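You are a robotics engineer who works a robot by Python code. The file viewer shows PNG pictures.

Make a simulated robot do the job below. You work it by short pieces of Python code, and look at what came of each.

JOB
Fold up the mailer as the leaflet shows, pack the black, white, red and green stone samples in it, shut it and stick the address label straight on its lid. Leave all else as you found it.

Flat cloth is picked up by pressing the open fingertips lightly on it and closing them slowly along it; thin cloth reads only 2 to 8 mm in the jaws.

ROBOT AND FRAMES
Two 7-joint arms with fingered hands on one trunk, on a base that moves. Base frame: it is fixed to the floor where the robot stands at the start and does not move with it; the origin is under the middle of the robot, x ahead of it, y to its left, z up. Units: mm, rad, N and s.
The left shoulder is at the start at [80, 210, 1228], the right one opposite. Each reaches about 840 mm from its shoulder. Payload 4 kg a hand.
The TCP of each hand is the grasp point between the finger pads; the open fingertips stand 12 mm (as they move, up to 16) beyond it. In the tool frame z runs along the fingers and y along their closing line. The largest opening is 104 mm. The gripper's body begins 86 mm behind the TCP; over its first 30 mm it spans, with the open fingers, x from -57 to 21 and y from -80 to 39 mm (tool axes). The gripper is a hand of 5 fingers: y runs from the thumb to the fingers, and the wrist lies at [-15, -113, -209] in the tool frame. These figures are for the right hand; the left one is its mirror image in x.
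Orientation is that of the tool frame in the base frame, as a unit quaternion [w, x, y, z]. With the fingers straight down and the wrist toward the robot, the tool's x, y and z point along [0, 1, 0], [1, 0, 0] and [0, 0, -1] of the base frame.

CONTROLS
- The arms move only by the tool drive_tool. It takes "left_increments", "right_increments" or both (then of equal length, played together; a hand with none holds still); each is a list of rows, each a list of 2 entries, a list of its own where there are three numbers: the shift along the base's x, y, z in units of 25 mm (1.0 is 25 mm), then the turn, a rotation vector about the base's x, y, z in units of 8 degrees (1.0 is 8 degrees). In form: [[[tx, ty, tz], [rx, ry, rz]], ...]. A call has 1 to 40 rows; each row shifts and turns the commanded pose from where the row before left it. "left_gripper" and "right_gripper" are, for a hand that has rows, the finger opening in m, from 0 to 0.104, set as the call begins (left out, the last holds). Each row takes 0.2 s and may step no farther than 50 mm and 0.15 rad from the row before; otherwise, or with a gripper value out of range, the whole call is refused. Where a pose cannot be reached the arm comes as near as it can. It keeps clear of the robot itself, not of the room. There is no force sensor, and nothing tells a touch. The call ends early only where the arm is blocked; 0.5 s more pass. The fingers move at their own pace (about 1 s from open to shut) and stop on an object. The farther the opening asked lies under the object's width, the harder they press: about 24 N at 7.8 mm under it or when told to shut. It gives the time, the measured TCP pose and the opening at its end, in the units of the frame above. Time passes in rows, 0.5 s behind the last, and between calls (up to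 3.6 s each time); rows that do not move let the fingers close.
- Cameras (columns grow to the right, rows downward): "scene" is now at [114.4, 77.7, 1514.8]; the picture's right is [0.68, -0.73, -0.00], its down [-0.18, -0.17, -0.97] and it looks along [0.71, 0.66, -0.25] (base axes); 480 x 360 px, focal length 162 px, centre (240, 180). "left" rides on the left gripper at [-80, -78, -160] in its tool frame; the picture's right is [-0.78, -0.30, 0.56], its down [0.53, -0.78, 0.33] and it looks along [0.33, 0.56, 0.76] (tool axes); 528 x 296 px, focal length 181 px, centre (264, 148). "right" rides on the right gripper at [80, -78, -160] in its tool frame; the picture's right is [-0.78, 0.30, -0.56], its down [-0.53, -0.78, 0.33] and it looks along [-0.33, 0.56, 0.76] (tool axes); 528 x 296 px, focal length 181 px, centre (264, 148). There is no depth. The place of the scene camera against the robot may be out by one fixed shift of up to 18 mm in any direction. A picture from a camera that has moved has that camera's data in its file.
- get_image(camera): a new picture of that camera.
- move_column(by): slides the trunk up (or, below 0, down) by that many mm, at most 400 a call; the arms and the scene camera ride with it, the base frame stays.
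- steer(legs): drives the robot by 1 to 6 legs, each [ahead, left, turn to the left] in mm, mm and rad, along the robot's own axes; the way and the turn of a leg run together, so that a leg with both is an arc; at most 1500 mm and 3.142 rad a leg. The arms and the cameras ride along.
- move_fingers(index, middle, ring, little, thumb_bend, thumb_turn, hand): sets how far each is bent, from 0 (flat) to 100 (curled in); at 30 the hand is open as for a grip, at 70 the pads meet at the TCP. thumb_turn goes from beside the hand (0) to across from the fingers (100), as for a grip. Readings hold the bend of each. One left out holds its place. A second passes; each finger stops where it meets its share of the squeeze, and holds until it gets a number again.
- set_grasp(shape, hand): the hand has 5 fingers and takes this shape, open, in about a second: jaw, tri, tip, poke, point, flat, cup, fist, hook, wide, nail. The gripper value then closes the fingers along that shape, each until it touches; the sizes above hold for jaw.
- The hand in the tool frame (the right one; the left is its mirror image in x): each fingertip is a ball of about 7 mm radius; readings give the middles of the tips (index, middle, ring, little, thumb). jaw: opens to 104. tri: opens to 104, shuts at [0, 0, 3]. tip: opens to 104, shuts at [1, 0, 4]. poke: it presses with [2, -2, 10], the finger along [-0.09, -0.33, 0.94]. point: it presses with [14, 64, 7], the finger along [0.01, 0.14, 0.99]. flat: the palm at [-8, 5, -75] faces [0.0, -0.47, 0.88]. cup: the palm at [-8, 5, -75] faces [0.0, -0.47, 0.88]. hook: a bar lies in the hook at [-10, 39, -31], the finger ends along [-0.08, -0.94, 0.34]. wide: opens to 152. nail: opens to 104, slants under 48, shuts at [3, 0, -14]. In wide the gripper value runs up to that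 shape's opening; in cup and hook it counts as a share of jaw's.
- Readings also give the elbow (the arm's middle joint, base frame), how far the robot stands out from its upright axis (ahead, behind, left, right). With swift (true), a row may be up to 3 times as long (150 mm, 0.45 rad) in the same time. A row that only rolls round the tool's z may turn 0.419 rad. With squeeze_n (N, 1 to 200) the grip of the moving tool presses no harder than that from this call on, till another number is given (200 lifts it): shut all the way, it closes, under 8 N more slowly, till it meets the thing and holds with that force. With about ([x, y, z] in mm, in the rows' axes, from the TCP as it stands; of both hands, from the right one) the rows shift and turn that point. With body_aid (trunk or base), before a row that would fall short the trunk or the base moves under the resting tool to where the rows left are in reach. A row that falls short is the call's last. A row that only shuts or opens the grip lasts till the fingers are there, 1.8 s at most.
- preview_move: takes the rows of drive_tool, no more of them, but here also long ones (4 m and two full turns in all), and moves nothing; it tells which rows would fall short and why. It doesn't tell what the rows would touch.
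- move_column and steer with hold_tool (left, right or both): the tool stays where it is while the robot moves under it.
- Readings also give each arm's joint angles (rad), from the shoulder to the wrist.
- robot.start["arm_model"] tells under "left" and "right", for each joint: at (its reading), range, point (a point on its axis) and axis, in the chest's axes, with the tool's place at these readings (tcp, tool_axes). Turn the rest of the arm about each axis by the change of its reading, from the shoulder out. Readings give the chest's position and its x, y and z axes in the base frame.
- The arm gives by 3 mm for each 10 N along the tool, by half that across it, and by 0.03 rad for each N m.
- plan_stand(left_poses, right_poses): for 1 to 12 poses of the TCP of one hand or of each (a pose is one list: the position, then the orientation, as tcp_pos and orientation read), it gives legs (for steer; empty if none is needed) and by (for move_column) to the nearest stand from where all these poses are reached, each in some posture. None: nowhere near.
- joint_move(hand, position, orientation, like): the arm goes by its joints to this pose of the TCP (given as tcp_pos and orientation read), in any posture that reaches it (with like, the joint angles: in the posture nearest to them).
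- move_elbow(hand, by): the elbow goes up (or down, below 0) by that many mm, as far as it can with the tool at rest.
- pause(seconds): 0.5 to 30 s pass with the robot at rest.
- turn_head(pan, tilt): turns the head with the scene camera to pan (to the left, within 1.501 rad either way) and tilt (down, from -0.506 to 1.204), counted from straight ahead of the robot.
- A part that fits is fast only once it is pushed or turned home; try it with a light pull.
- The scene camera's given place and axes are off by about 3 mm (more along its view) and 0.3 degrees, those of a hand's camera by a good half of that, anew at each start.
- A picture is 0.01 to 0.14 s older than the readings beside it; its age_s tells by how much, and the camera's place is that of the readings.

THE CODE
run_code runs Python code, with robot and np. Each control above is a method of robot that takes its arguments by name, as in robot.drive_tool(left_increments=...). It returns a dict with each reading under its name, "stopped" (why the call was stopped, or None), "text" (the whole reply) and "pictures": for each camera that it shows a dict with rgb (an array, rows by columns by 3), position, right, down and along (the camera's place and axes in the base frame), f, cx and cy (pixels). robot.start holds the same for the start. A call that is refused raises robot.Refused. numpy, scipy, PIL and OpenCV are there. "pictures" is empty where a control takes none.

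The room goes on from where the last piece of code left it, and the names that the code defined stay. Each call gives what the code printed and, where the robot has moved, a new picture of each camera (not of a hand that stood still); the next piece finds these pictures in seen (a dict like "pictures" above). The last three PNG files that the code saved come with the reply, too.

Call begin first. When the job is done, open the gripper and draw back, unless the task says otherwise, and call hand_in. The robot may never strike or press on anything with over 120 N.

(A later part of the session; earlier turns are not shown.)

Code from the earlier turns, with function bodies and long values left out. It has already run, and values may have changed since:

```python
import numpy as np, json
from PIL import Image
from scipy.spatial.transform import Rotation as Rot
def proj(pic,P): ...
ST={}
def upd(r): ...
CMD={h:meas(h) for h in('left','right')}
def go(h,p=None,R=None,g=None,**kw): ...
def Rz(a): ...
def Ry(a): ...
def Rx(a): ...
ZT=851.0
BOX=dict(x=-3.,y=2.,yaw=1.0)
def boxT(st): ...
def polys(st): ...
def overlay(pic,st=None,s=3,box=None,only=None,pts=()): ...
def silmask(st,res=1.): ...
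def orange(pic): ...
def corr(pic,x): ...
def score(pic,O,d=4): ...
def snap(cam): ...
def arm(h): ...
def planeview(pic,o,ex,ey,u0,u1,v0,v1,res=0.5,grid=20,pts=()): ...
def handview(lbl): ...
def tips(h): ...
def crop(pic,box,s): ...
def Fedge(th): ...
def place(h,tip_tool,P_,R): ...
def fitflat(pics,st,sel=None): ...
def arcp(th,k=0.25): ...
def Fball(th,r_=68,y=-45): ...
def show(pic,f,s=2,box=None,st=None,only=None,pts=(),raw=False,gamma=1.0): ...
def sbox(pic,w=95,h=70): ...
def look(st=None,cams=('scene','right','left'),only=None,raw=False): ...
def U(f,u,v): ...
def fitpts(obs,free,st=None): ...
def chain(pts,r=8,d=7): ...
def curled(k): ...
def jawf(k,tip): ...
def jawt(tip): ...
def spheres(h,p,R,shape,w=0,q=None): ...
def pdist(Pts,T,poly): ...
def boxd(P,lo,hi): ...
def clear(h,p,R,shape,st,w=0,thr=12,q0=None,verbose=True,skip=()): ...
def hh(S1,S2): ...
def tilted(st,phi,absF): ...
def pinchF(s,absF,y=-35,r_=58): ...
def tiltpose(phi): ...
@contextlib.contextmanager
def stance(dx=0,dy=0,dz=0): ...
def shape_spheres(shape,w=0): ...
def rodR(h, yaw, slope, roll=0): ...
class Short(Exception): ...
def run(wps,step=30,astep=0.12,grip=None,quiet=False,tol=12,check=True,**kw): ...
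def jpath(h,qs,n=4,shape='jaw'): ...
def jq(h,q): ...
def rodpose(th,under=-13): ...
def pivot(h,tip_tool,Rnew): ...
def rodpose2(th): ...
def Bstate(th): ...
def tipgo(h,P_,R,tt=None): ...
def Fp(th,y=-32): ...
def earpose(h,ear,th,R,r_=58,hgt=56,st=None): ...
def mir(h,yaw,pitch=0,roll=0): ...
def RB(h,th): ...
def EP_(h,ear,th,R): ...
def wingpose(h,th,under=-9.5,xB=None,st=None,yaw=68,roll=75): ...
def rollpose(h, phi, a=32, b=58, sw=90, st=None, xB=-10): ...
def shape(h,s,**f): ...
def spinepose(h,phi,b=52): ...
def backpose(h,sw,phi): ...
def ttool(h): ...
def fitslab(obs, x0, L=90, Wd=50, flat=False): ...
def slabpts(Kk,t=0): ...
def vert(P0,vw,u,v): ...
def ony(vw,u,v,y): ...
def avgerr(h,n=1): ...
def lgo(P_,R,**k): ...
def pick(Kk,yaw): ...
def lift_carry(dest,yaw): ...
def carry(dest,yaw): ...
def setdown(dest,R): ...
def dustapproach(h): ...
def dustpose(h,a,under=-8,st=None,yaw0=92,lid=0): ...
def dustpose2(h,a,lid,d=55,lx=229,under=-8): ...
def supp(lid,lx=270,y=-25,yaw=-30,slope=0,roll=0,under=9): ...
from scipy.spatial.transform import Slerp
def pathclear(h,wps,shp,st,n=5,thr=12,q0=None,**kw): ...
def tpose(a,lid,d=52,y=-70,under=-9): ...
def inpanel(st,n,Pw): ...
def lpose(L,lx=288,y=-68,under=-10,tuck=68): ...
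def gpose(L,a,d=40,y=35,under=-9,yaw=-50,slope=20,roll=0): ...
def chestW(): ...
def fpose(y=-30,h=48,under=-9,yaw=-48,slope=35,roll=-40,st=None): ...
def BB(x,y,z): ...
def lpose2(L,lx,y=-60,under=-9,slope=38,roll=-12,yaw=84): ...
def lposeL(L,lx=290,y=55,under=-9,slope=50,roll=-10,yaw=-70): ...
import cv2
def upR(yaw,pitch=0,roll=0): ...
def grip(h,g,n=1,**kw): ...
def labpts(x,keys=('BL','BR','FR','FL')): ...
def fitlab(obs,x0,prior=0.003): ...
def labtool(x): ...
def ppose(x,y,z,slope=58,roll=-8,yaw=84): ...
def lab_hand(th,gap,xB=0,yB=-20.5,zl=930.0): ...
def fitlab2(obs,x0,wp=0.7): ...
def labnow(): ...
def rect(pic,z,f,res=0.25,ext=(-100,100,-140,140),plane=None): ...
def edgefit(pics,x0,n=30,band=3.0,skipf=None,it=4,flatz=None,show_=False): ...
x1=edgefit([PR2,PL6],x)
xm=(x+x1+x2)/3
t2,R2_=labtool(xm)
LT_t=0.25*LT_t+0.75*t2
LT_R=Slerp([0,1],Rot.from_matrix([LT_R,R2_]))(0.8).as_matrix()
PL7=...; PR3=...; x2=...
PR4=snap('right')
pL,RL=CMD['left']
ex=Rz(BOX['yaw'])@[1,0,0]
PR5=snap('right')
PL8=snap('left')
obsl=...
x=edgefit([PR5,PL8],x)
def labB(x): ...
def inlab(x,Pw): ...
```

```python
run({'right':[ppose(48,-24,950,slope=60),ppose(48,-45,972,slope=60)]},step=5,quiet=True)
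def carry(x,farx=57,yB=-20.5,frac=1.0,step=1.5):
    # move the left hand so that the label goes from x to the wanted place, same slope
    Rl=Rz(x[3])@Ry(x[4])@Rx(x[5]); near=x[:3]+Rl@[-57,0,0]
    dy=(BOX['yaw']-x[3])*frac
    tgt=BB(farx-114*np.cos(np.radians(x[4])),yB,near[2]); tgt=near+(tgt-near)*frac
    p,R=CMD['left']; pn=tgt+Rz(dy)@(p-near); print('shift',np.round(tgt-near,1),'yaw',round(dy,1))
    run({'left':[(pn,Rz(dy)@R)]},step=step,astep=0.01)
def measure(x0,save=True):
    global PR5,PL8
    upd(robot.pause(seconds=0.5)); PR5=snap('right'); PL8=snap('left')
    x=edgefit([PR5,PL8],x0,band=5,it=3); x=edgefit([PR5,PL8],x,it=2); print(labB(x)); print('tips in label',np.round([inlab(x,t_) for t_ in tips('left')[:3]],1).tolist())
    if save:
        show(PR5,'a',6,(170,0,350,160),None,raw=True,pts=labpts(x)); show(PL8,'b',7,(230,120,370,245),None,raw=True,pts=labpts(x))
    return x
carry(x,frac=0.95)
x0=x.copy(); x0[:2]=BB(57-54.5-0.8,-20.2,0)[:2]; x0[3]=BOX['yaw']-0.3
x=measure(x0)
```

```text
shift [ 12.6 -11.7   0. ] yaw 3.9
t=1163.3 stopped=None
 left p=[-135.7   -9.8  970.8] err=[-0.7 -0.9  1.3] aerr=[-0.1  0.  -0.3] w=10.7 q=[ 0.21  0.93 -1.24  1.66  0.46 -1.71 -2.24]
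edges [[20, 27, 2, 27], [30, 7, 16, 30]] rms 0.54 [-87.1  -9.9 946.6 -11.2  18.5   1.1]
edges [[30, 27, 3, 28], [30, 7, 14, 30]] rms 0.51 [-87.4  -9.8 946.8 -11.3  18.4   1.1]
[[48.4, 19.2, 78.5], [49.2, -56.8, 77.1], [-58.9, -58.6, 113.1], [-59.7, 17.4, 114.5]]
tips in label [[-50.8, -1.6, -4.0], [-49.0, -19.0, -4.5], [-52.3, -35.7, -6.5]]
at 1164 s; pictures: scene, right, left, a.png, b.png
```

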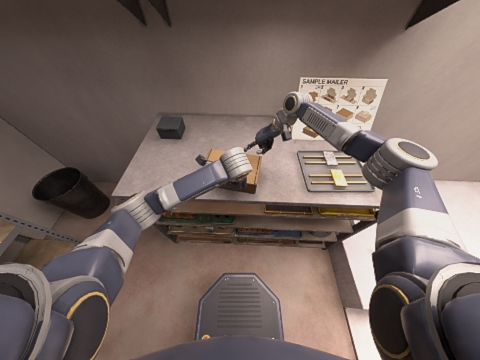

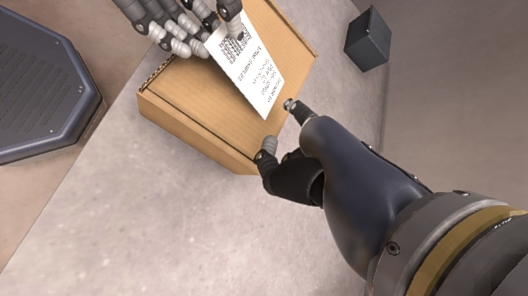

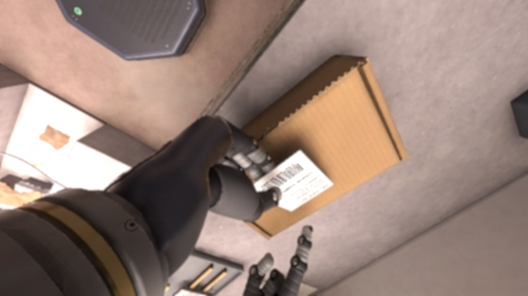

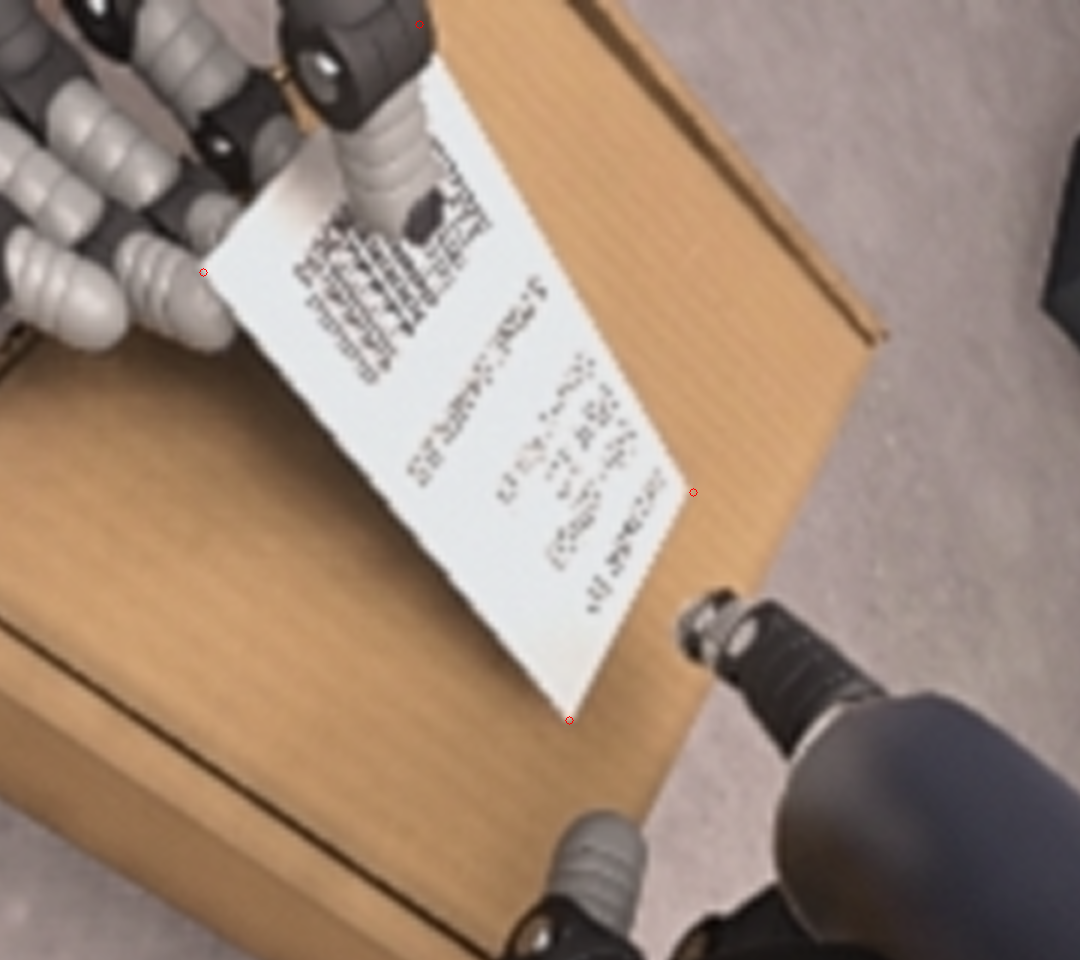

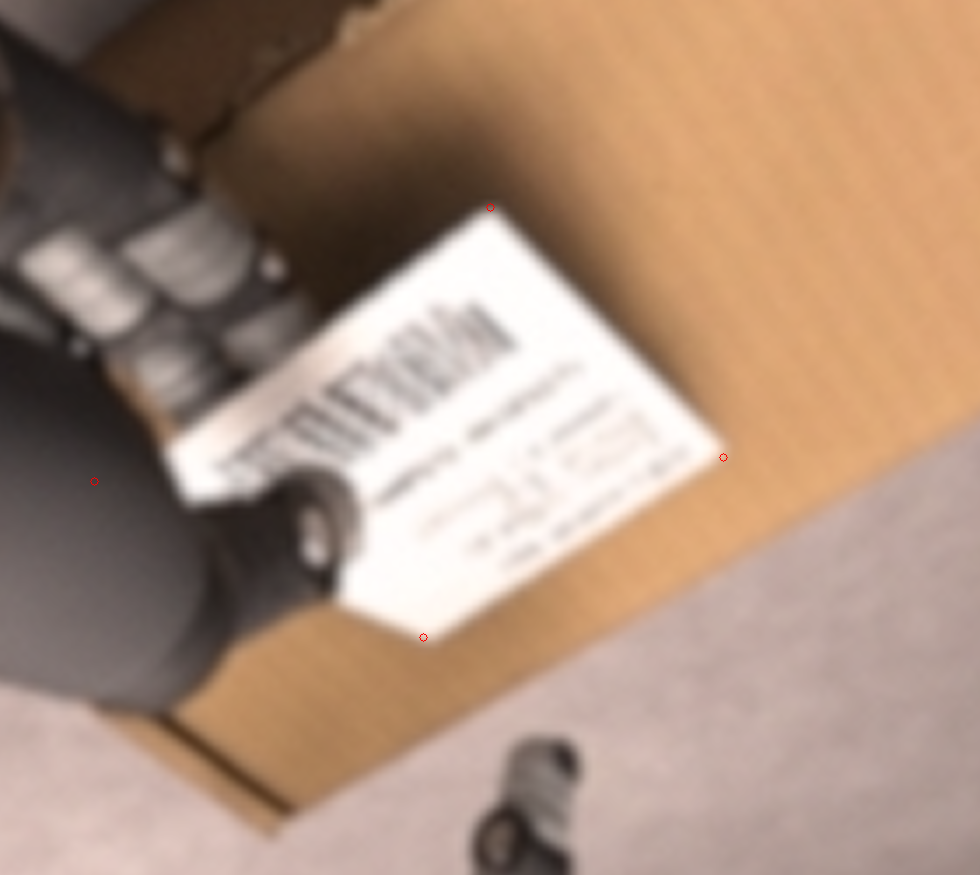

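```python
pL,RL=CMD['left']; ey=Rz(BOX['yaw'])@[0,1,0]
run({'left':[(pL+ex*13+ey*1.5+[0,0,0.5],Rz(-0.7)@RL)]},step=1.5,astep=0.01)
x0=x.copy(); x0[:2]+=7*ex[:2]
x=measure(x0)
for w in (11,50,104):
    S=shape_spheres('jaw',w); S=S[(np.abs(S[:,0]-7)<5)&(S[:,1]>5)&(S[:,2]>-70)]; Wp=S[:,:3]*[-1,1,1]@(Rz(-BOX['yaw'])@CMD['left'][1]).T
    print(w,np.round(np.c_[Wp[:,[0,2]],S[:,3]]).astype(int).tolist())
```

```text
t=1165.9 stopped=None
 left p=[-121.7  -11.6  970.3] err=[ 0.3 -1.4  0.3] aerr=[-0.1  0.2 -0.1] w=10.7 q=[ 0.2   0.95 -1.22  1.61  0.48 -1.68 -2.27]
edges [[21, 26, 2, 20], [30, 5, 13, 30]] rms 0.65 [-78.8 -10.8 947.9 -11.9  19.6   1.2]
edges [[26, 26, 0, 23], [30, 5, 15, 30]] rms 0.60 [-78.6 -10.7 947.7 -11.7  19.8   1.3]
[[57.1, 19.9, 78.2], [57.3, -56.1, 76.6], [-49.9, -57.2, 115.2], [-50.2, 18.7, 116.8]]
tips in label [[-45.2, -1.4, -5.3], [-43.4, -18.8, -5.8], [-46.8, -35.5, -7.7]]
11 [[-77, 3, 8], [-70, 1, 8], [-64, -2, 8], [-57, -5, 8], [-50, -7, 8], [-44, -10, 8], [-44, -10, 8], [-35, -10, 8], [-25, -11, 8], [-16, -12, 8], [-16, -12, 7], [-9, -12, 7], [-2, -12, 7]]
50 [[-76, 0, 8], [-70, -5, 8], [-63, -9, 8], [-56, -14, 8], [-49, -18, 8], [-49, -18, 8], [-41, -21, 8], [-32, -24, 8], [-24, -27, 8], [-24, -27, 7], [-11, -30, 7]]
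104 [[-76, -8, 8], [-71, -13, 8], [-66, -19, 8], [-61, -24, 8], [-57, -30, 8], [-57, -30, 8], [-51, -35, 8], [-46, -39, 8], [-40, -44, 8], [-35, -49, 8], [-34, -48, 7], [-22, -54, 7]]
at 1167 s; pictures: scene, left, a.png, b.png
```

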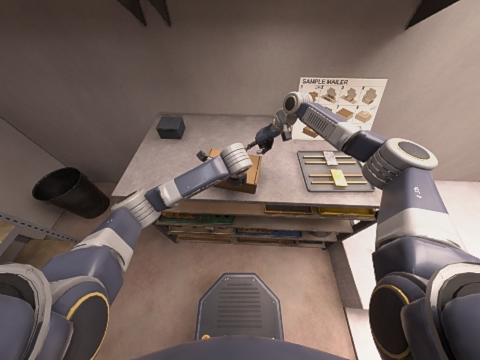

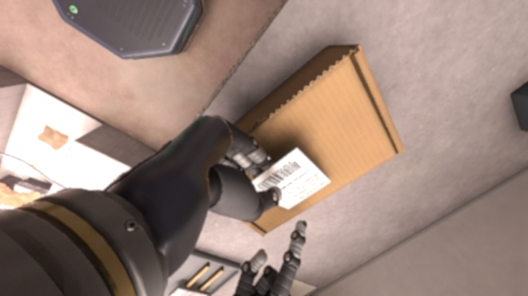

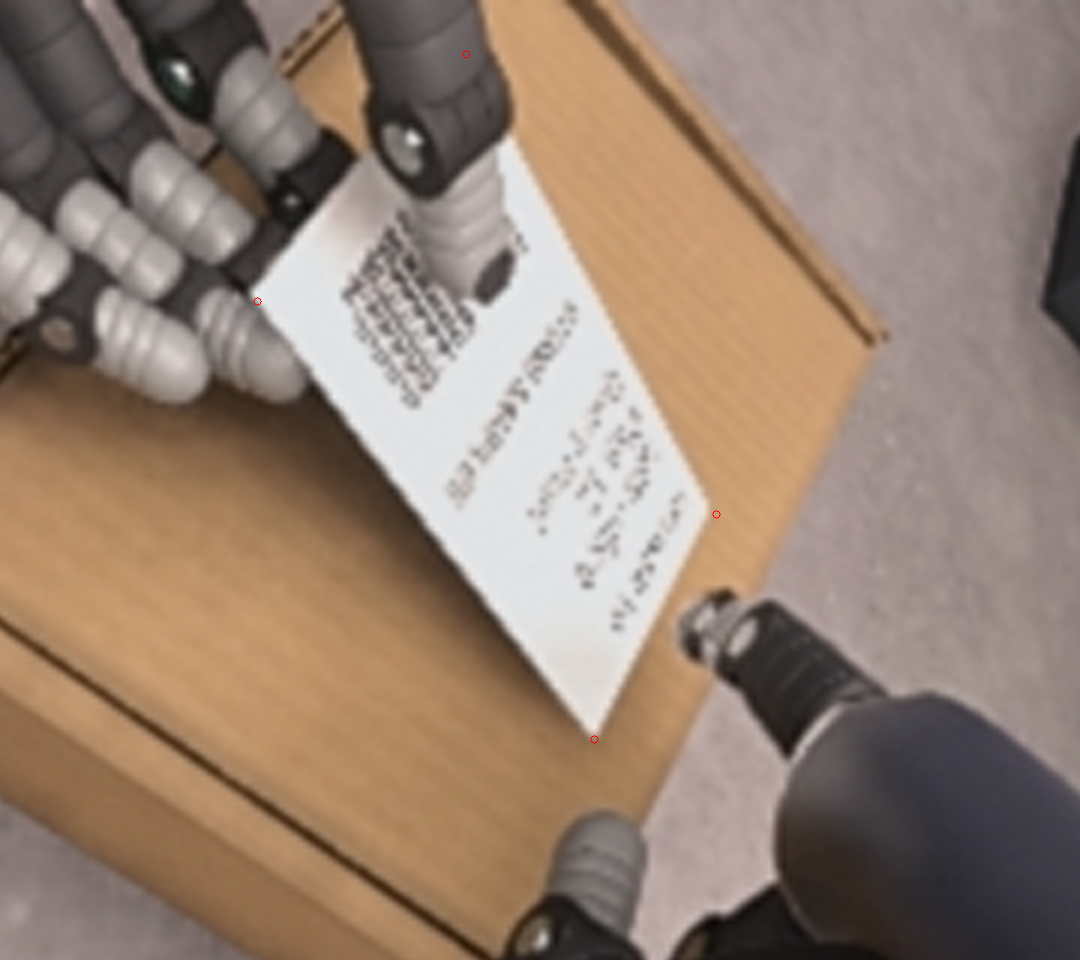

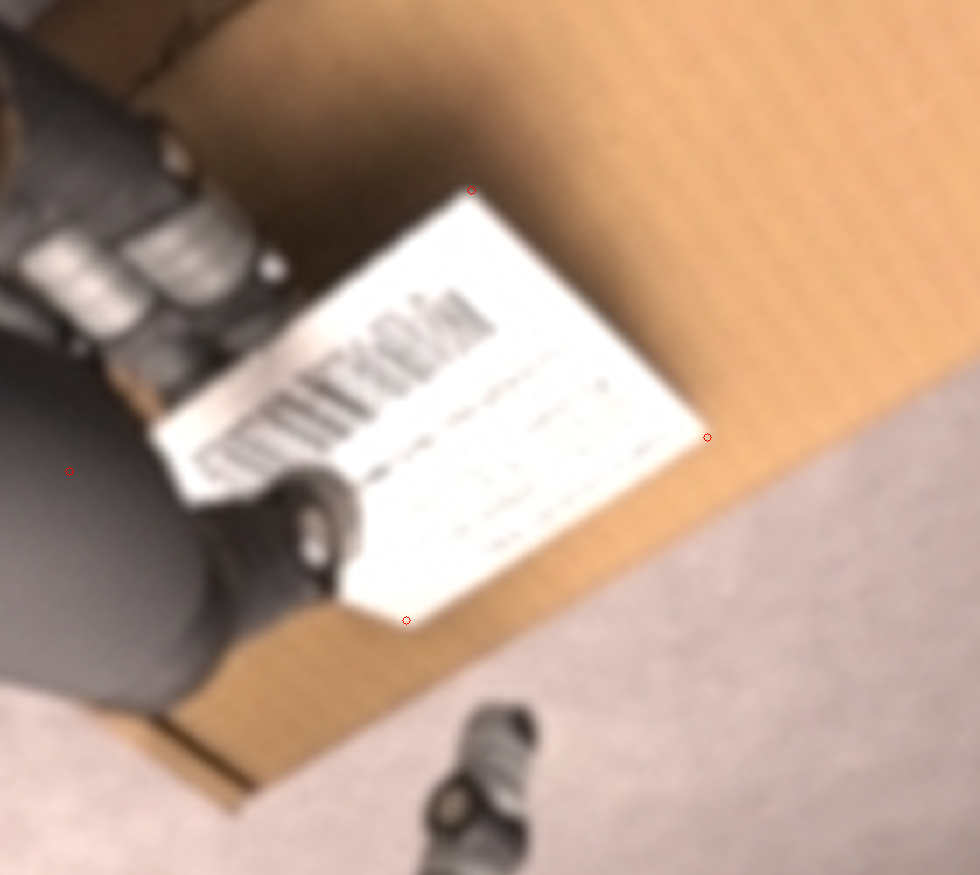

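```python
RL0=CMD['left'][1]
def itip(w): return np.array([-6,w/2+7.4,4.0])
tip0=CMD['left'][0]+RL0@itip(10.7); far0=BB(57,-20,930)
v=inpanel(BOX,'base',tip0); h0=tip0[2]-930; D=np.hypot(57-v[0],h0); print(v,h0,D)
def shov(w,h,unroll,dD=0,dy=0):
    Pt=BB(57-np.sqrt((D+dD)**2-h*h),v[1]+dy,930+h); R=Rot.from_rotvec(ex*np.radians(-unroll)).as_matrix()@RL0
    return Pt-R@itip(w),R
print('ring dz',[ (shov(104,13,u)[1]@np.array([33,1.5,-4]))[2] for u in (0,3,-3)])
STEPS=[(25,27,0.5),(40,24,1),(55,21,1.5),(70,18,2),(87,15,2.5),(104,13,3)]
for w,h,u in STEPS: print(w,end=' '); clear('left',*shov(w,h,u),'jaw',BOX,w=w,thr=12)
```

```text
[-41.064 -20.043 106.578] 27.578324340521817 101.86796154650689
ring dz [np.float64(-3.312557050088291), np.float64(-1.5861469705564624), np.float64(-5.0298876409988456)]
25 left [-119.  -11.  976.] q [ 0.2   0.96 -1.21  1.6   0.49 -1.67 -2.28]  F 9@[45, 43, -35] | lid 10@[29, 39, -27] | tuck 11@[45, 43, -35]
40 left [-117.  -12.  980.] q [ 0.2   0.97 -1.2   1.59  0.5  -1.67 -2.29]  F 10@[45, 47, -36] | lid 9@[11, 38, -9] | tuck 11@[29, 44, -28]
55 left [-114.  -13.  983.] q [ 0.19  0.98 -1.18  1.58  0.51 -1.67 -2.29]  F 11@[29, 49, -29] | lid 7@[11, 44, -9] | tuck 10@[29, 49, -29]
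70 left [-112.  -14.  987.] q [ 0.19  0.99 -1.17  1.58  0.52 -1.67 -2.3 ]  F 11@[29, 55, -30] | lid 5@[11, 51, -9] | tuck 9@[28, 53, -21]
87 left [-109.  -15.  992.] q [ 0.19  1.   -1.16  1.57  0.54 -1.67 -2.3 ]  F 11@[29, 60, -31] | lid 3@[11, 58, -9] | tuck 9@[28, 59, -22]
104 left [-105.  -15.  998.] q [ 0.18  1.01 -1.14  1.56  0.55 -1.67 -2.31]  F 10@[43, 66, -27] | lid 2@[11, 66, -9] | tuck 9@[28, 66, -20]
at 1167 s; pictures: none, as the robot has not moved
```

```python
def predict(x,h):
    far=x[:3]+Rz(x[3])@Ry(x[4])@[57,0,0]; th=np.degrees(np.arcsin((h+6.5)/D)); y=x.copy(); y[4]=th; y[:3]=far-Rz(x[3])@Ry(th)@[57,0,0]; return y
for w,h,u in STEPS[:3]:
    run({'left':[shov(w,h,0)]},step=3,quiet=True); grip('left',w,1)
x=measure(predict(x,21))
```

```text
edges [[21, 27, 14, 28], [30, 26, 15, 30]] rms 0.85 [-80.  -12.2 946.9 -10.6  16.1   0.9]
edges [[26, 26, 14, 30], [30, 29, 16, 30]] rms 0.75 [-80.  -12.2 946.9 -10.6  16.2   0.8]
[[56.2, 19.2, 80.5], [58.2, -56.7, 79.4], [-51.3, -60.0, 111.3], [-53.2, 15.9, 112.3]]
tips in label [[-44.8, -0.7, -6.4], [-44.9, -18.2, -7.8], [-48.1, -33.2, -9.2]]
at 1172 s; pictures: scene, left, a.png, b.png
```

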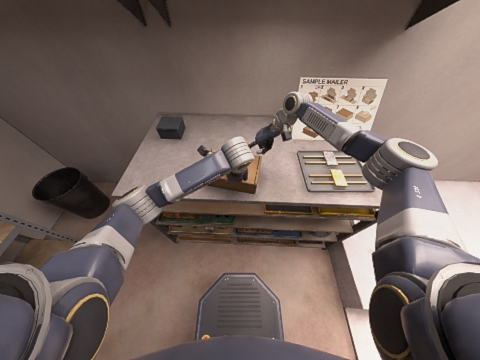

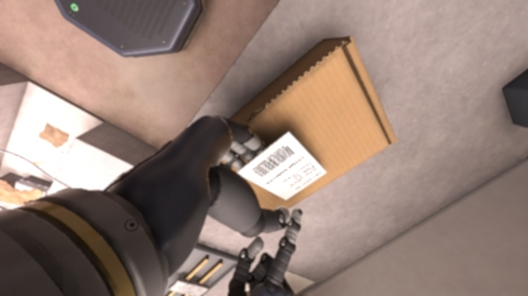

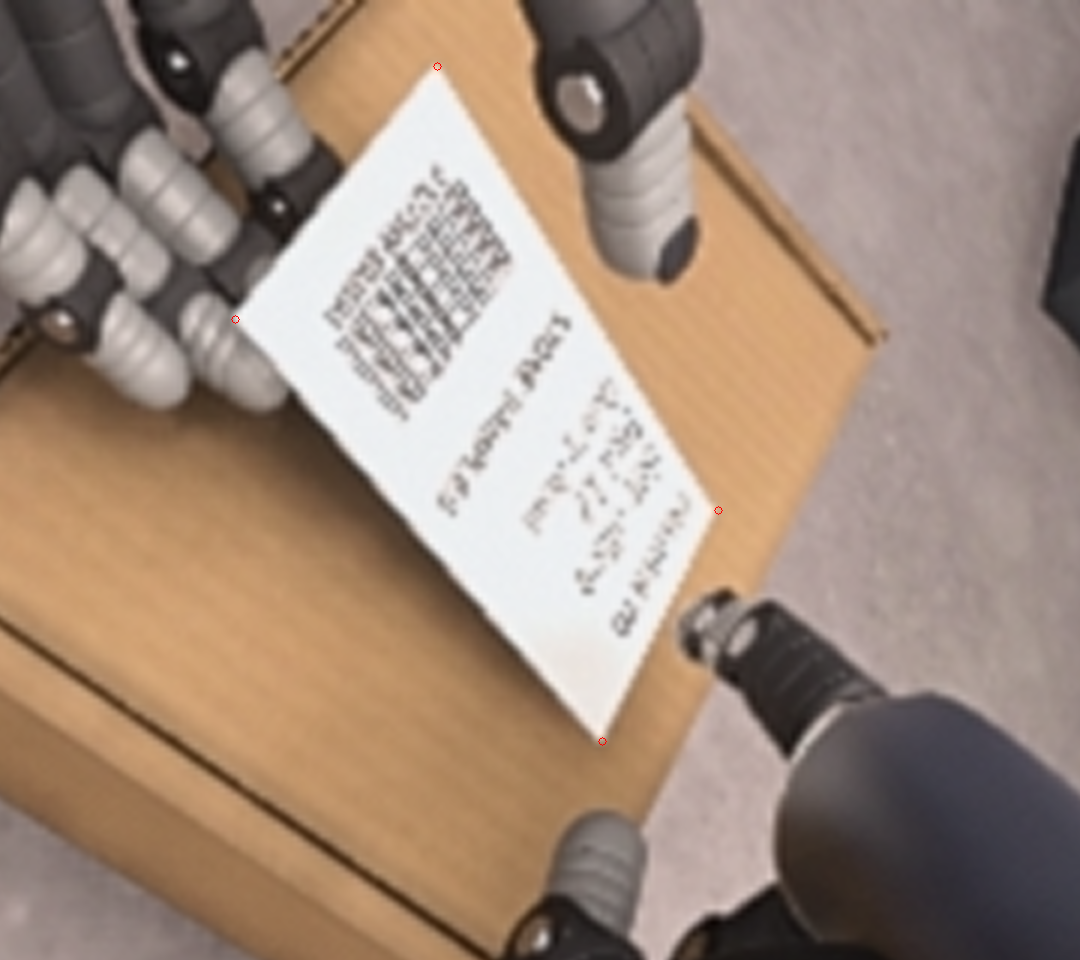

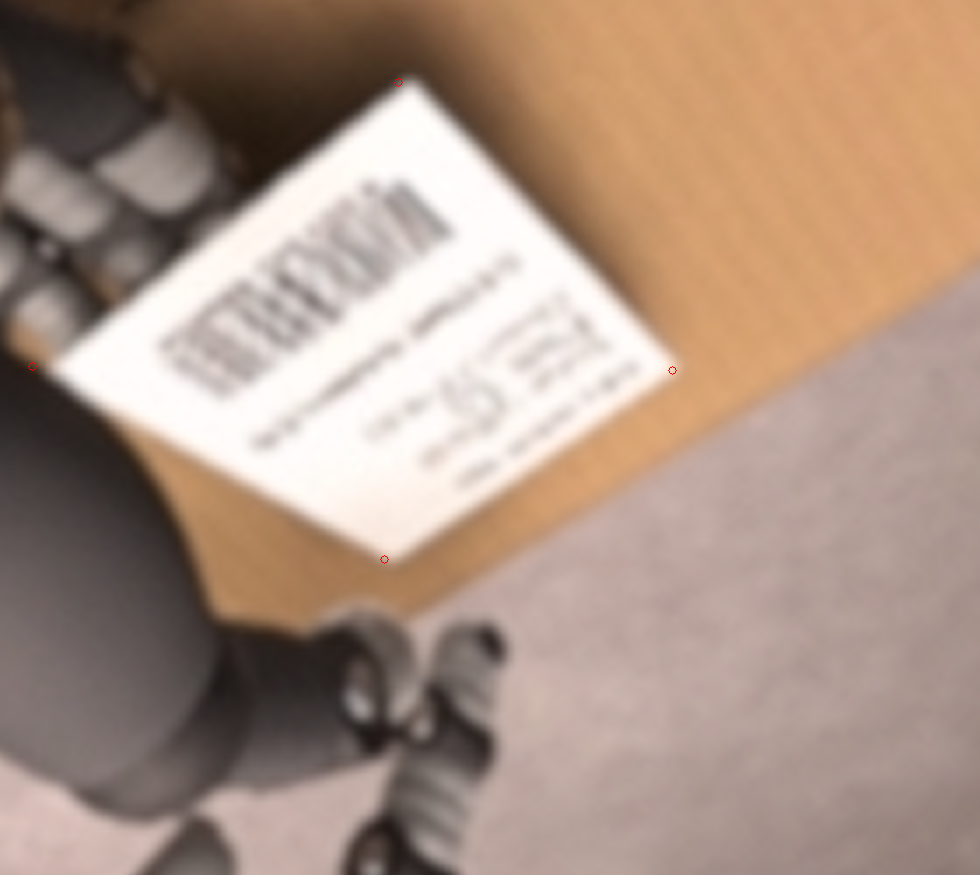

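```python
for (w,h,u),dy in zip(STEPS[3:],(1,2,2)):
    run({'left':[shov(w,h,0,dy=dy,dD=dy*0.5)]},step=3,quiet=True); grip('left',w,1)
x=predict(x,15); x[3]=-11.7
x=measure(x,save=False)
show(PR5,'a',6,(170,0,350,160),None,raw=True,pts=labpts(x)); show(PL8,'b',7,(215,90,355,215),None,raw=True,pts=labpts(x))
print([np.round(inpanel(BOX,'base',t_),1) for t_ in tips('left')])
```

```text
edges [[22, 29, 16, 30], [30, 29, 13, 30]] rms 0.68 [-73.9 -12.5 943.  -11.   12.4   1.2]
edges [[22, 29, 15, 30], [30, 30, 14, 30]] rms 0.74 [-73.8 -12.5 943.  -10.9  12.3   1.2]
[[63.6, 19.9, 80.7], [65.1, -56.1, 79.1], [-46.3, -58.8, 103.3], [-47.8, 17.2, 104.9]]
tips in label [[-53.0, 0.4, -8.7], [-51.2, -16.7, -11.1], [-55.7, -33.5, -12.9]]
[array([-45. , -20.2,  94.8]), array([-43.4, -37.1,  91.7]), array([-47.8, -54.1,  90.5]), array([-63.9, -71. , 100.2]), array([  5. , -37.2, 199.4])]
at 1184 s; pictures: scene, left, a.png, b.png
```

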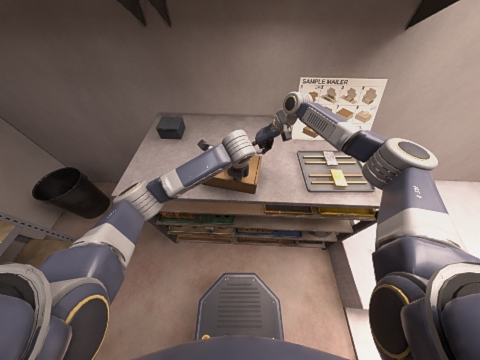

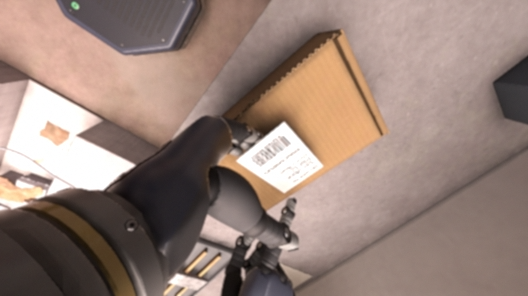

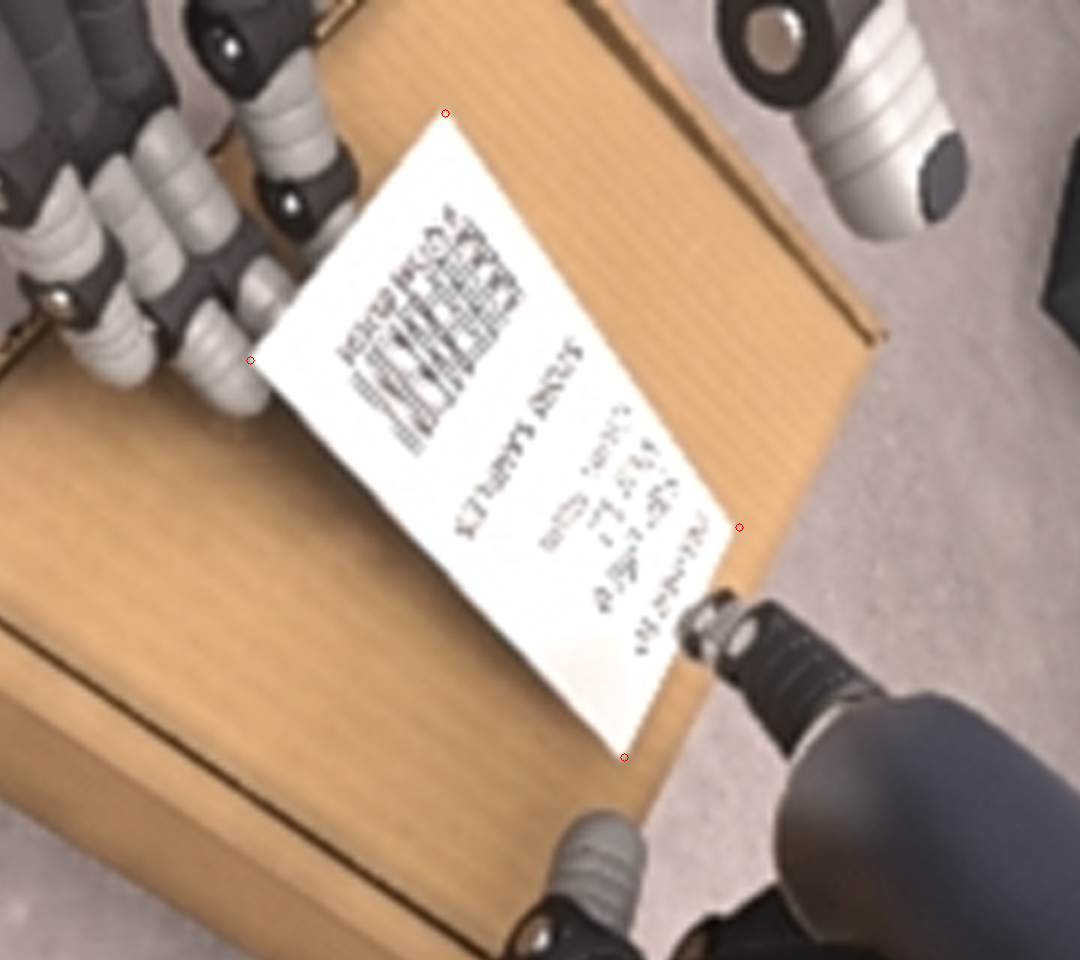

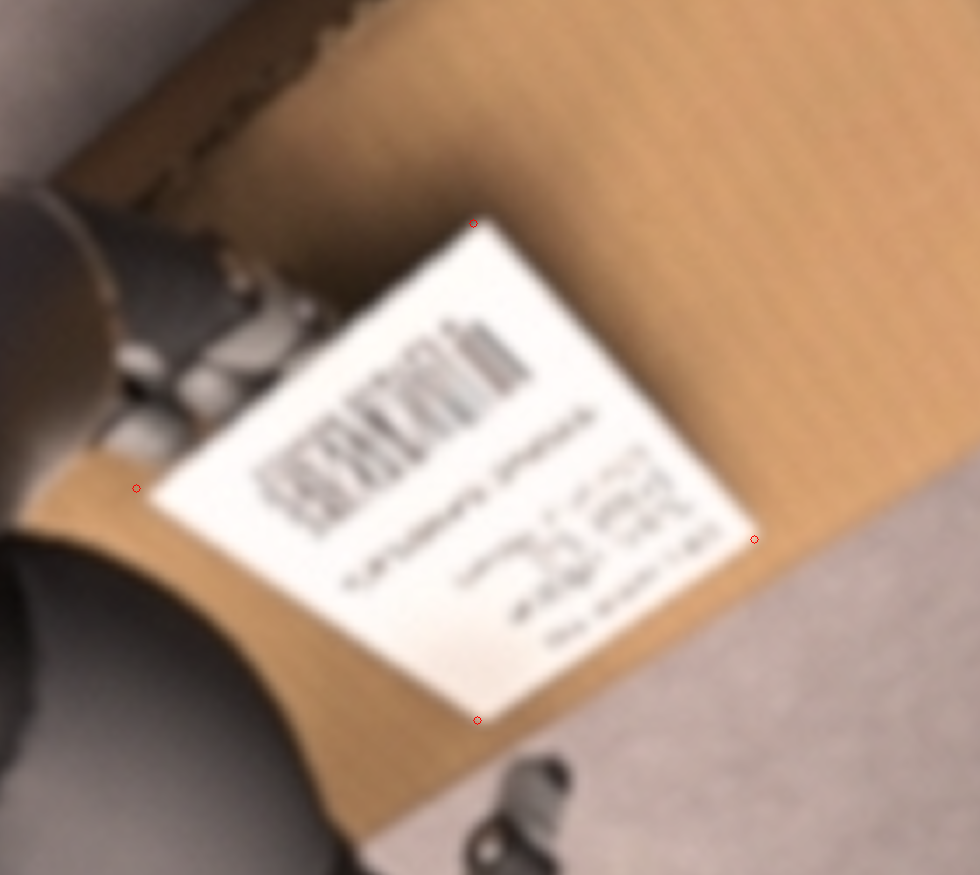

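```python
pL,RL=CMD['left']
run({'left':[(pL-ex*6+ey*2+[0,0,-1],RL)]},step=1.5,quiet=True)
x0=x.copy(); x0[:2]-=3*ex[:2]; x0[4]-=1; x0[2]-=1
x=measure(x0,save=False)
show(PR5,'a',6,(170,0,350,160),None,raw=True,pts=labpts(x)); show(PL8,'b',7,(215,90,355,215),None,raw=True,pts=labpts(x))
```

```text
edges [[2, 29, 19, 26], [0, 30, 17, 30]] rms 0.85 [-66.4 -13.8 928.1  -9.4  -1.2   1. ]
edges [[1, 30, 26, 28], [1, 30, 17, 30]] rms 0.63 [-66.5 -13.8 928.1  -9.3  -1.2   1. ]
[[70.9, 21.8, 79.0], [74.9, -54.0, 77.7], [-38.9, -60.1, 75.2], [-42.9, 15.8, 76.6]]
tips in label [[-66.6, 3.9, 18.7], [-66.0, -13.1, 15.9], [-71.3, -29.8, 15.2]]
at 1190 s; pictures: scene, left, a.png, b.png
```

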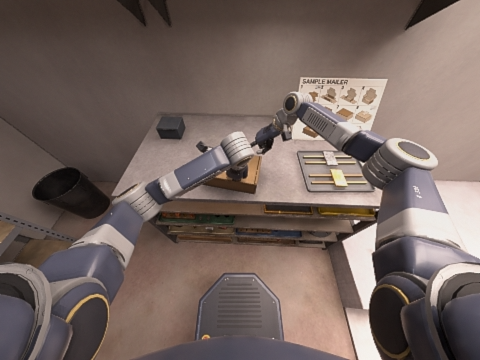

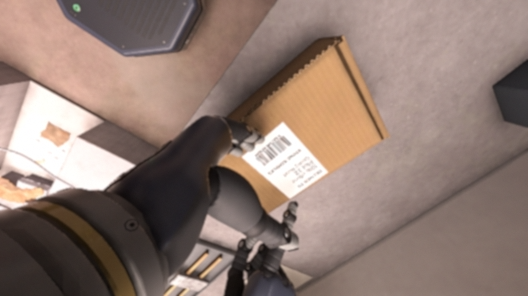

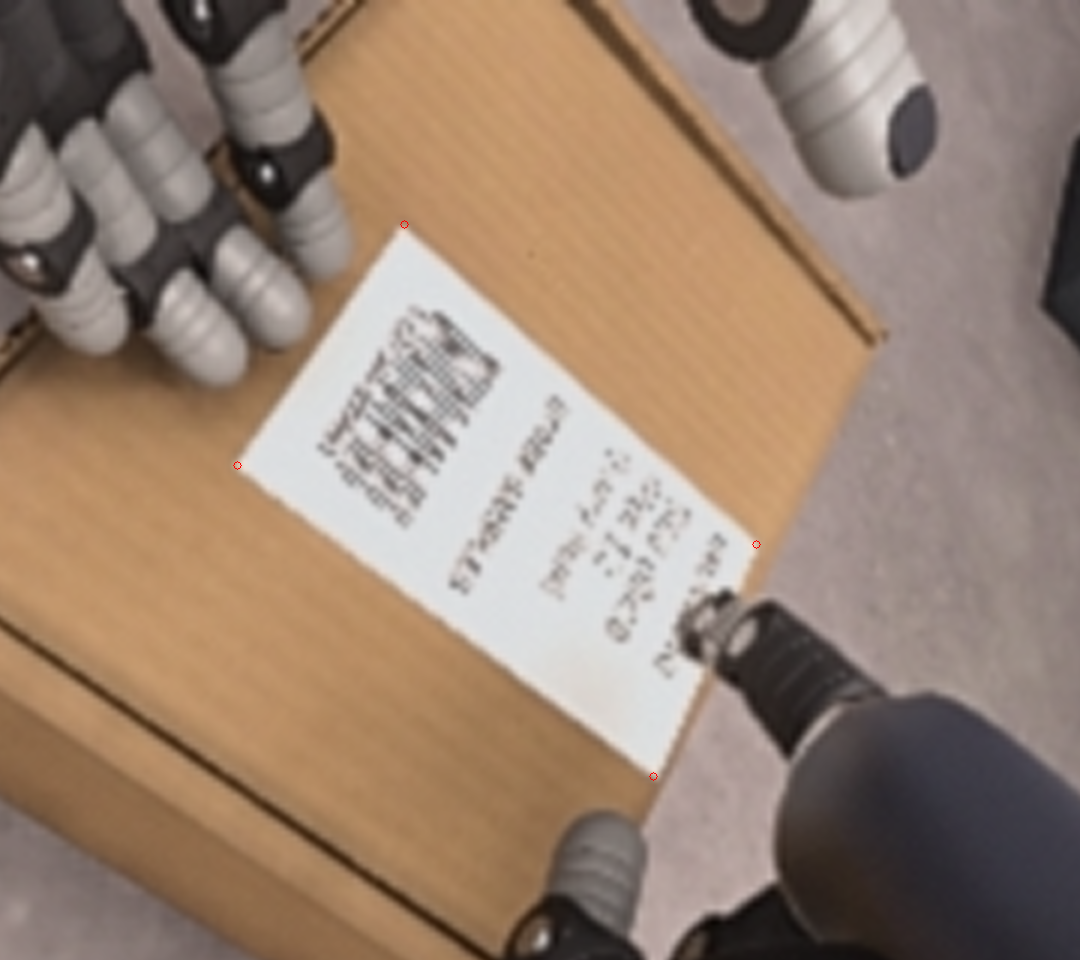

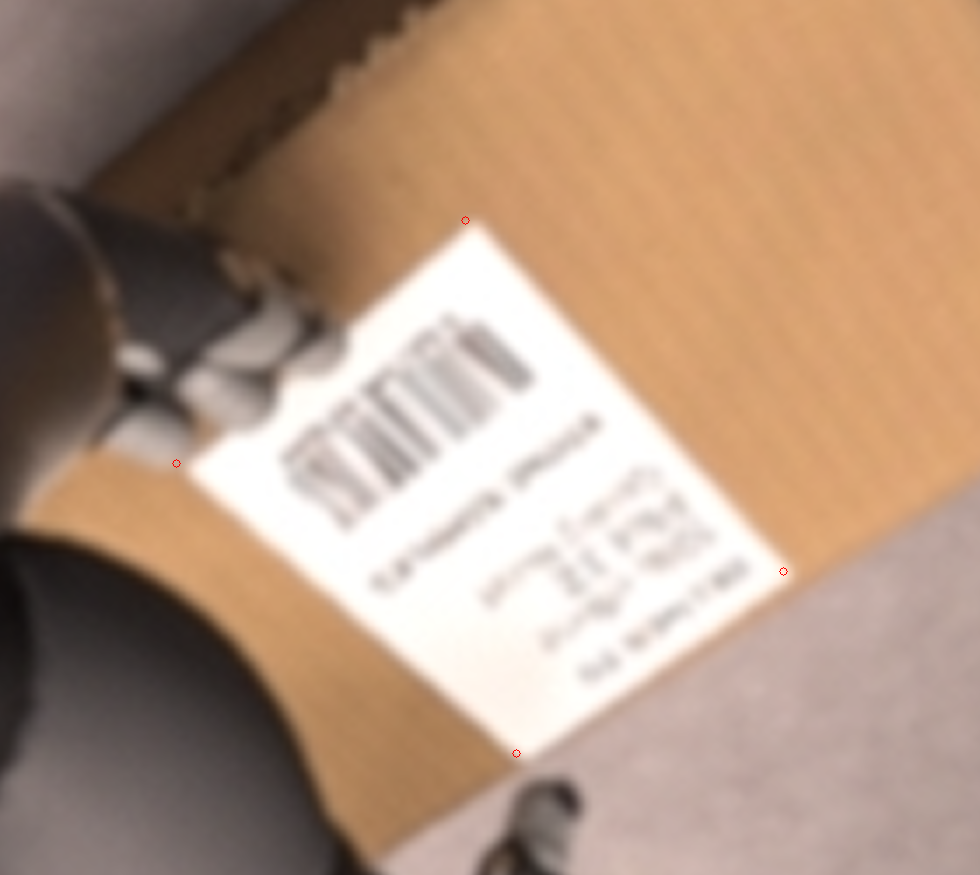

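```python
pL,RL=CMD['left']
run({'left':[(pL-ex*15+[0,0,12],RL),(pL-ex*45+ey*110+[0,0,60],RL)]},step=12,quiet=True)
go('right',*ppose(75,-55,985,slope=75,roll=-5),step=10,astep=0.06)
upd(robot.pause(seconds=0.5))
def rect(pic,z=929.5,res=0.25,ext=(-100,100,-140,140)):
    xs=np.arange(ext[1],ext[0],-res); ys=np.arange(ext[3],ext[2],-res); X,Y=np.meshgrid(xs,ys,indexing='ij')
    T=boxT(BOX)['base']; Pw=np.stack([X,Y,np.full_like(X,z-ZT),np.ones_like(X)],-1)@T.T
    uv=proj(pic,Pw[...,:3].reshape(-1,3)).reshape(*X.shape,2)
    return cv2.remap(np.ascontiguousarray(pic['rgb']),(uv[...,0]-0.5).astype(np.float32),(uv[...,1]-0.5).astype(np.float32),cv2.INTER_CUBIC)
def saverect(pic,f,**k):
    im=rect(pic,**k).copy()
    def px(x,y): return (int((140-y)*4),int((100-x)*4))
    cv2.rectangle(im,px(57,17.5),px(-57,-58.5),(255,0,0),1); cv2.rectangle(im,px(80.5,125.5),px(-80.5,-125.5),(0,80,255),1)
    Image.fromarray(im).save(f+'.png')
PR6=snap('right'); PL9=snap('left'); PS9=snap('scene')
saverect(PR6,'a'); saverect(PL9,'b'); saverect(PS9,'c')
xr=edgefit([PR6],x,flatz=929); xl=edgefit([PL9],x,flatz=929); print(labB(xr),labB(xl))
```

```text
t=1198.8 stopped=None
 right p=[ -27.3 -157.4 1005.8] err=[ 0.8  0.8 -0.3] aerr=[ 0.1 -0.   0. ] w=51.1 q=[ 0.13  1.58 -1.58  0.52  1.71 -1.45 -0.96]
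edges [[8, 30, 30, 30]] rms 0.21 [-66.9 -14.6 929.6  -8.9  -0.5   0.9]
edges [[0, 0, 7, 30]] rms 0.05 [-68.1 -11.9 929.  -10.    0.    0. ]
[[70.4, 21.4, 79.8], [75.0, -54.5, 78.6], [-38.8, -61.3, 77.5], [-43.4, 14.6, 78.7]] [[69.5, 22.7, 78.0], [72.6, -53.2, 78.0], [-41.3, -57.8, 78.0], [-44.4, 18.1, 78.0]]
at 1202 s; pictures: scene, right, left, a.png, b.png, c.png
```

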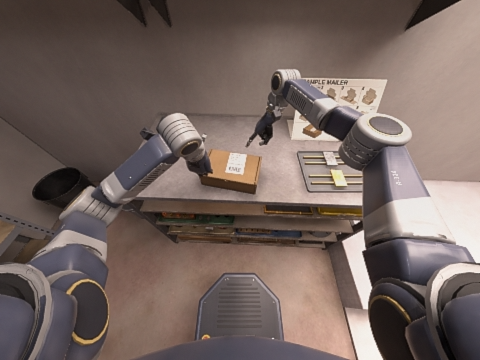

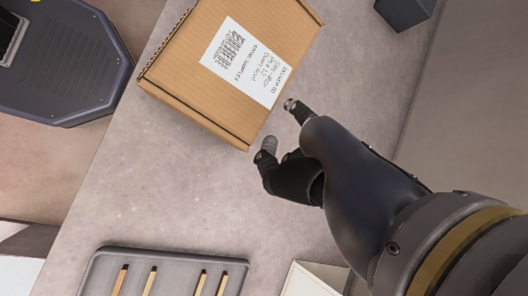

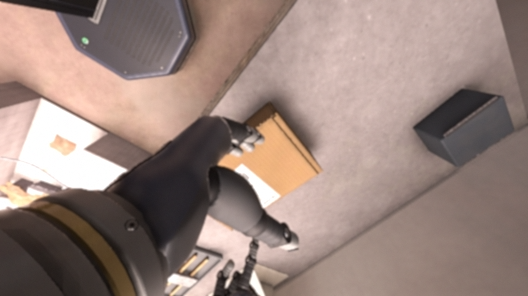

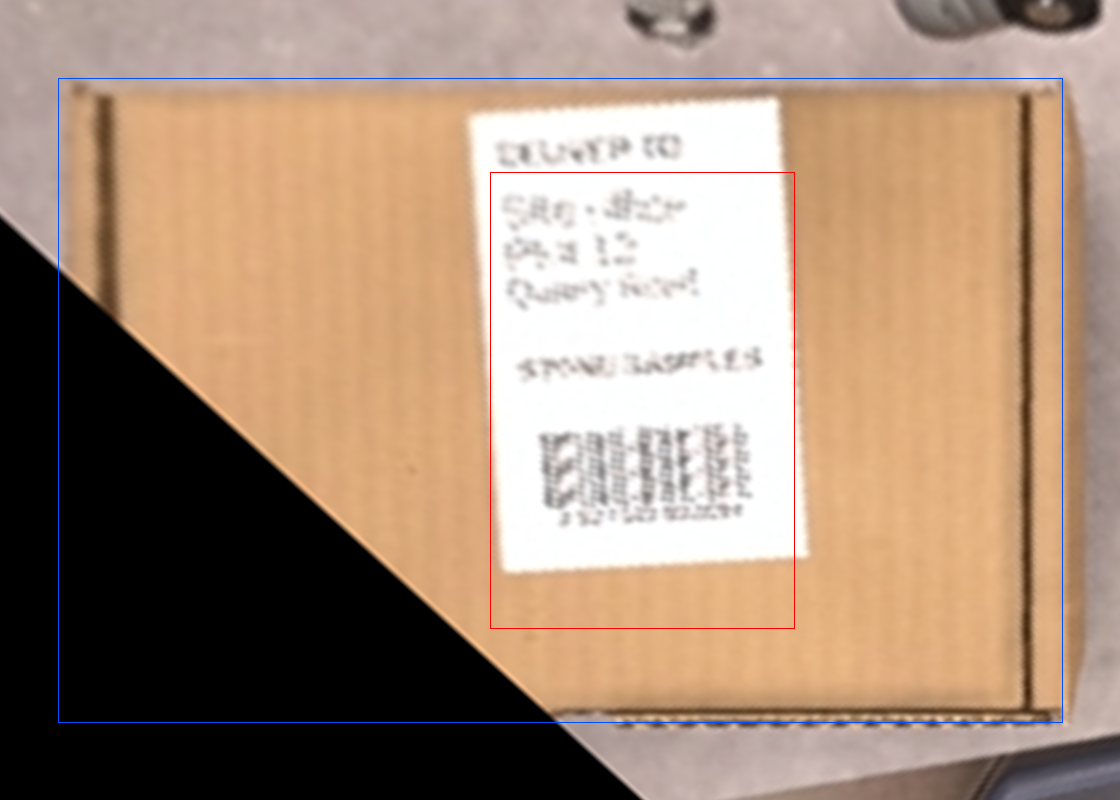

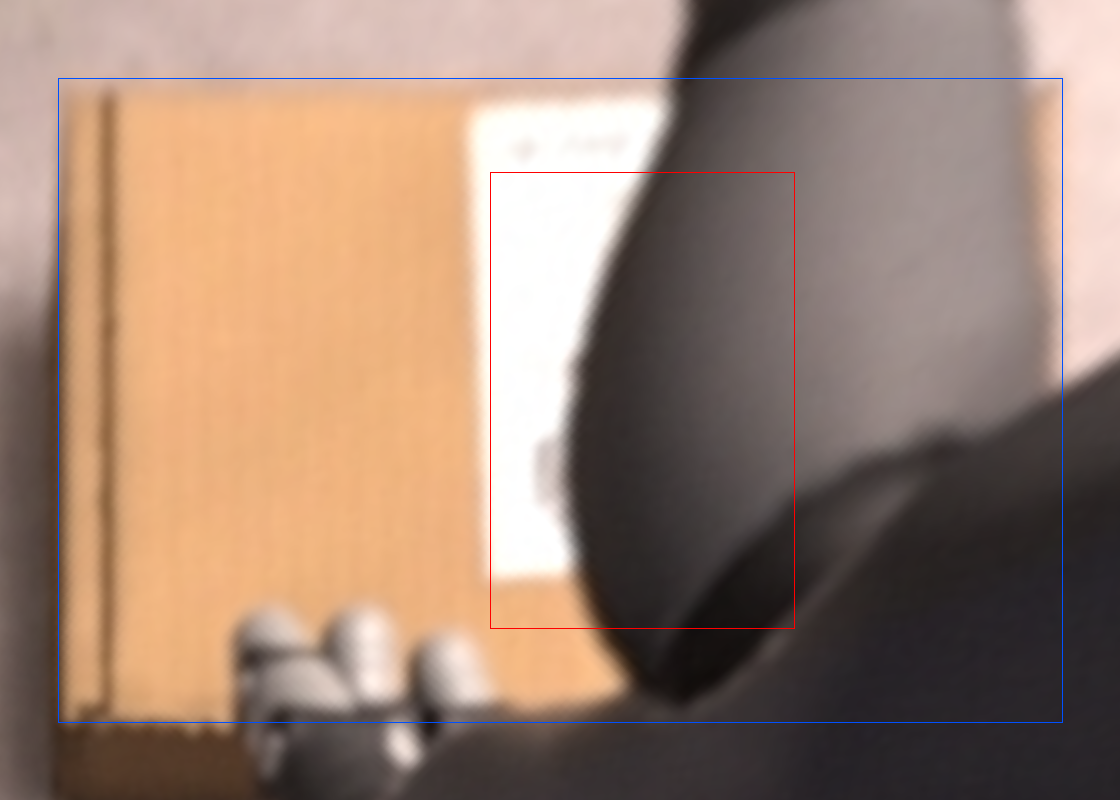

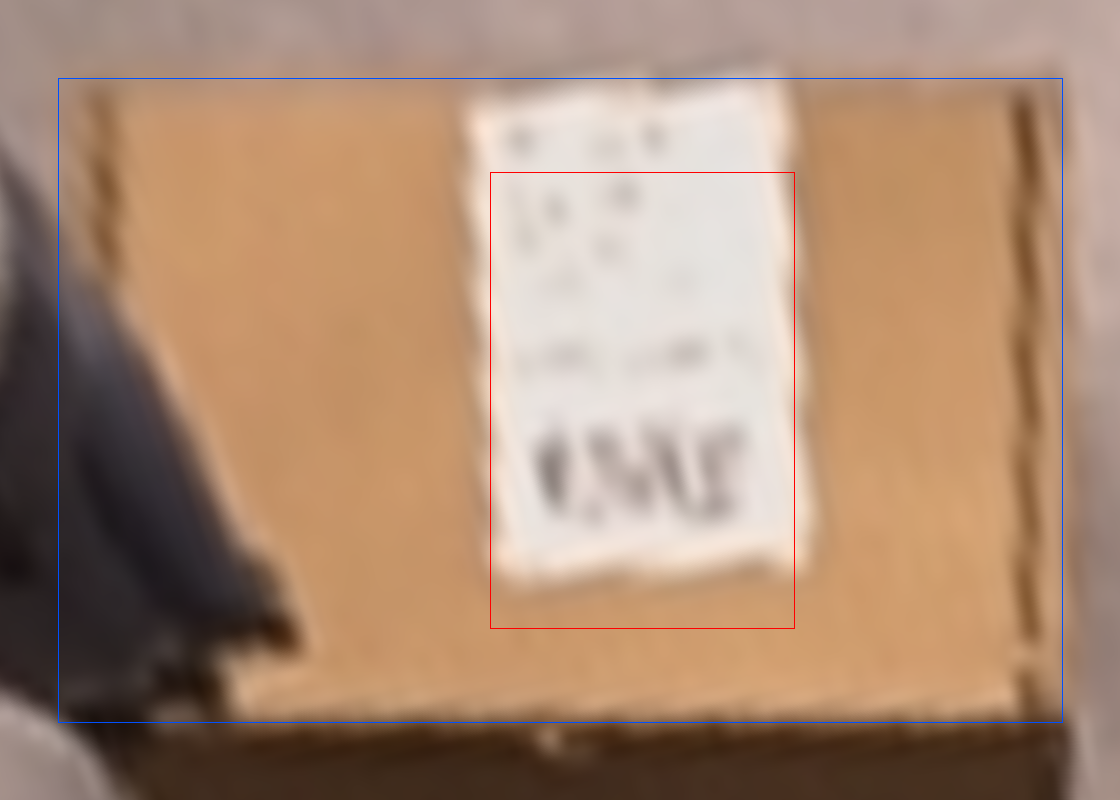

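```python
wl=(pL-ex*18-ey*8+[0,0,16],RL)
go('left',*wl,step=15,quiet=True)
upd(robot.pause(seconds=0.5))
PLs=snap('left'); xs0=edgefit([PLs],x,flatz=929); print(labB(xs0))
def watch(x0):
    pic=snap('left'); pic=dict(pic); 
    for k in('position','right','down','along'): pic[k]=PLs[k]
    import io,contextlib
    with contextlib.redirect_stdout(io.StringIO()): xx=edgefit([pic],x0,flatz=929,band=4)
    return xx,pic
def rel(xx):
    d=Rz(-BOX['yaw'])@(xx[:3]-xs0[:3]); return np.round([d[0],d[1],xx[3]-xs0[3]],2)
SL,_=clear('left',*wl,'jaw',BOX,w=104); S,_=clear('right',*ppose(86,-49,937,slope=60),'rod',BOX); S,_=clear('right',*ppose(58,-30,937,slope=60),'rod',BOX); print(hh(S,SL))
run({'right':[ppose(86,-49,955,slope=60),ppose(86,-49,941,slope=60)]},step=10,astep=0.06)
xx,pic=watch(xs0); print(rel(xx)); show(pic,'a',6,(215,90,375,230),None,raw=True,pts=labpts(xx))
```

```text
edges [[0, 30, 26, 30]] rms 0.23 [-67.1 -13.4 930.6  -9.5  -0.   -0.5]
[[70.4, 21.9, 79.3], [74.2, -54.0, 79.9], [-39.7, -59.6, 79.9], [-43.4, 16.3, 79.2]]
left [-131.  -17. 1012.] q [ 0.19  1.12 -1.26  1.65  0.65 -1.74 -2.17]  
right [ -12. -157.  933.] q [ 0.25  1.41 -1.48  0.55  1.77 -1.22 -1.17]  B -0@[11, 91, -20] | lid 0@[11, 91, -20] | eBR 11@[21, 21, -20] | sR 8@[21, 21, -20] | pR 7@[21, 21, -20] | iR 9@[21, 21, -20] | dR 10@[21, 21, -20]
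right [ -35. -133.  933.] q [ 0.3   1.4  -1.51  0.74  1.73 -1.18 -1.02]  B 12@[11, 91, -20] | lid -6@[11, 91, -20] | pR 11@[21, 21, -20] | iR 12@[21, 21, -20] | dR 9@[21, 21, -20]
80
t=1212.3 stopped=None
 right p=[ -10.6 -156.   937.7] err=[1.5 1.2 0.5] aerr=[-0.2  0.3 -0.3] w=51.1 q=[ 0.25  1.41 -1.45  0.56  1.74 -1.24 -1.15]
[-0.79  0.34 -0.07]
at 1213 s; pictures: scene, right, left, a.png
```

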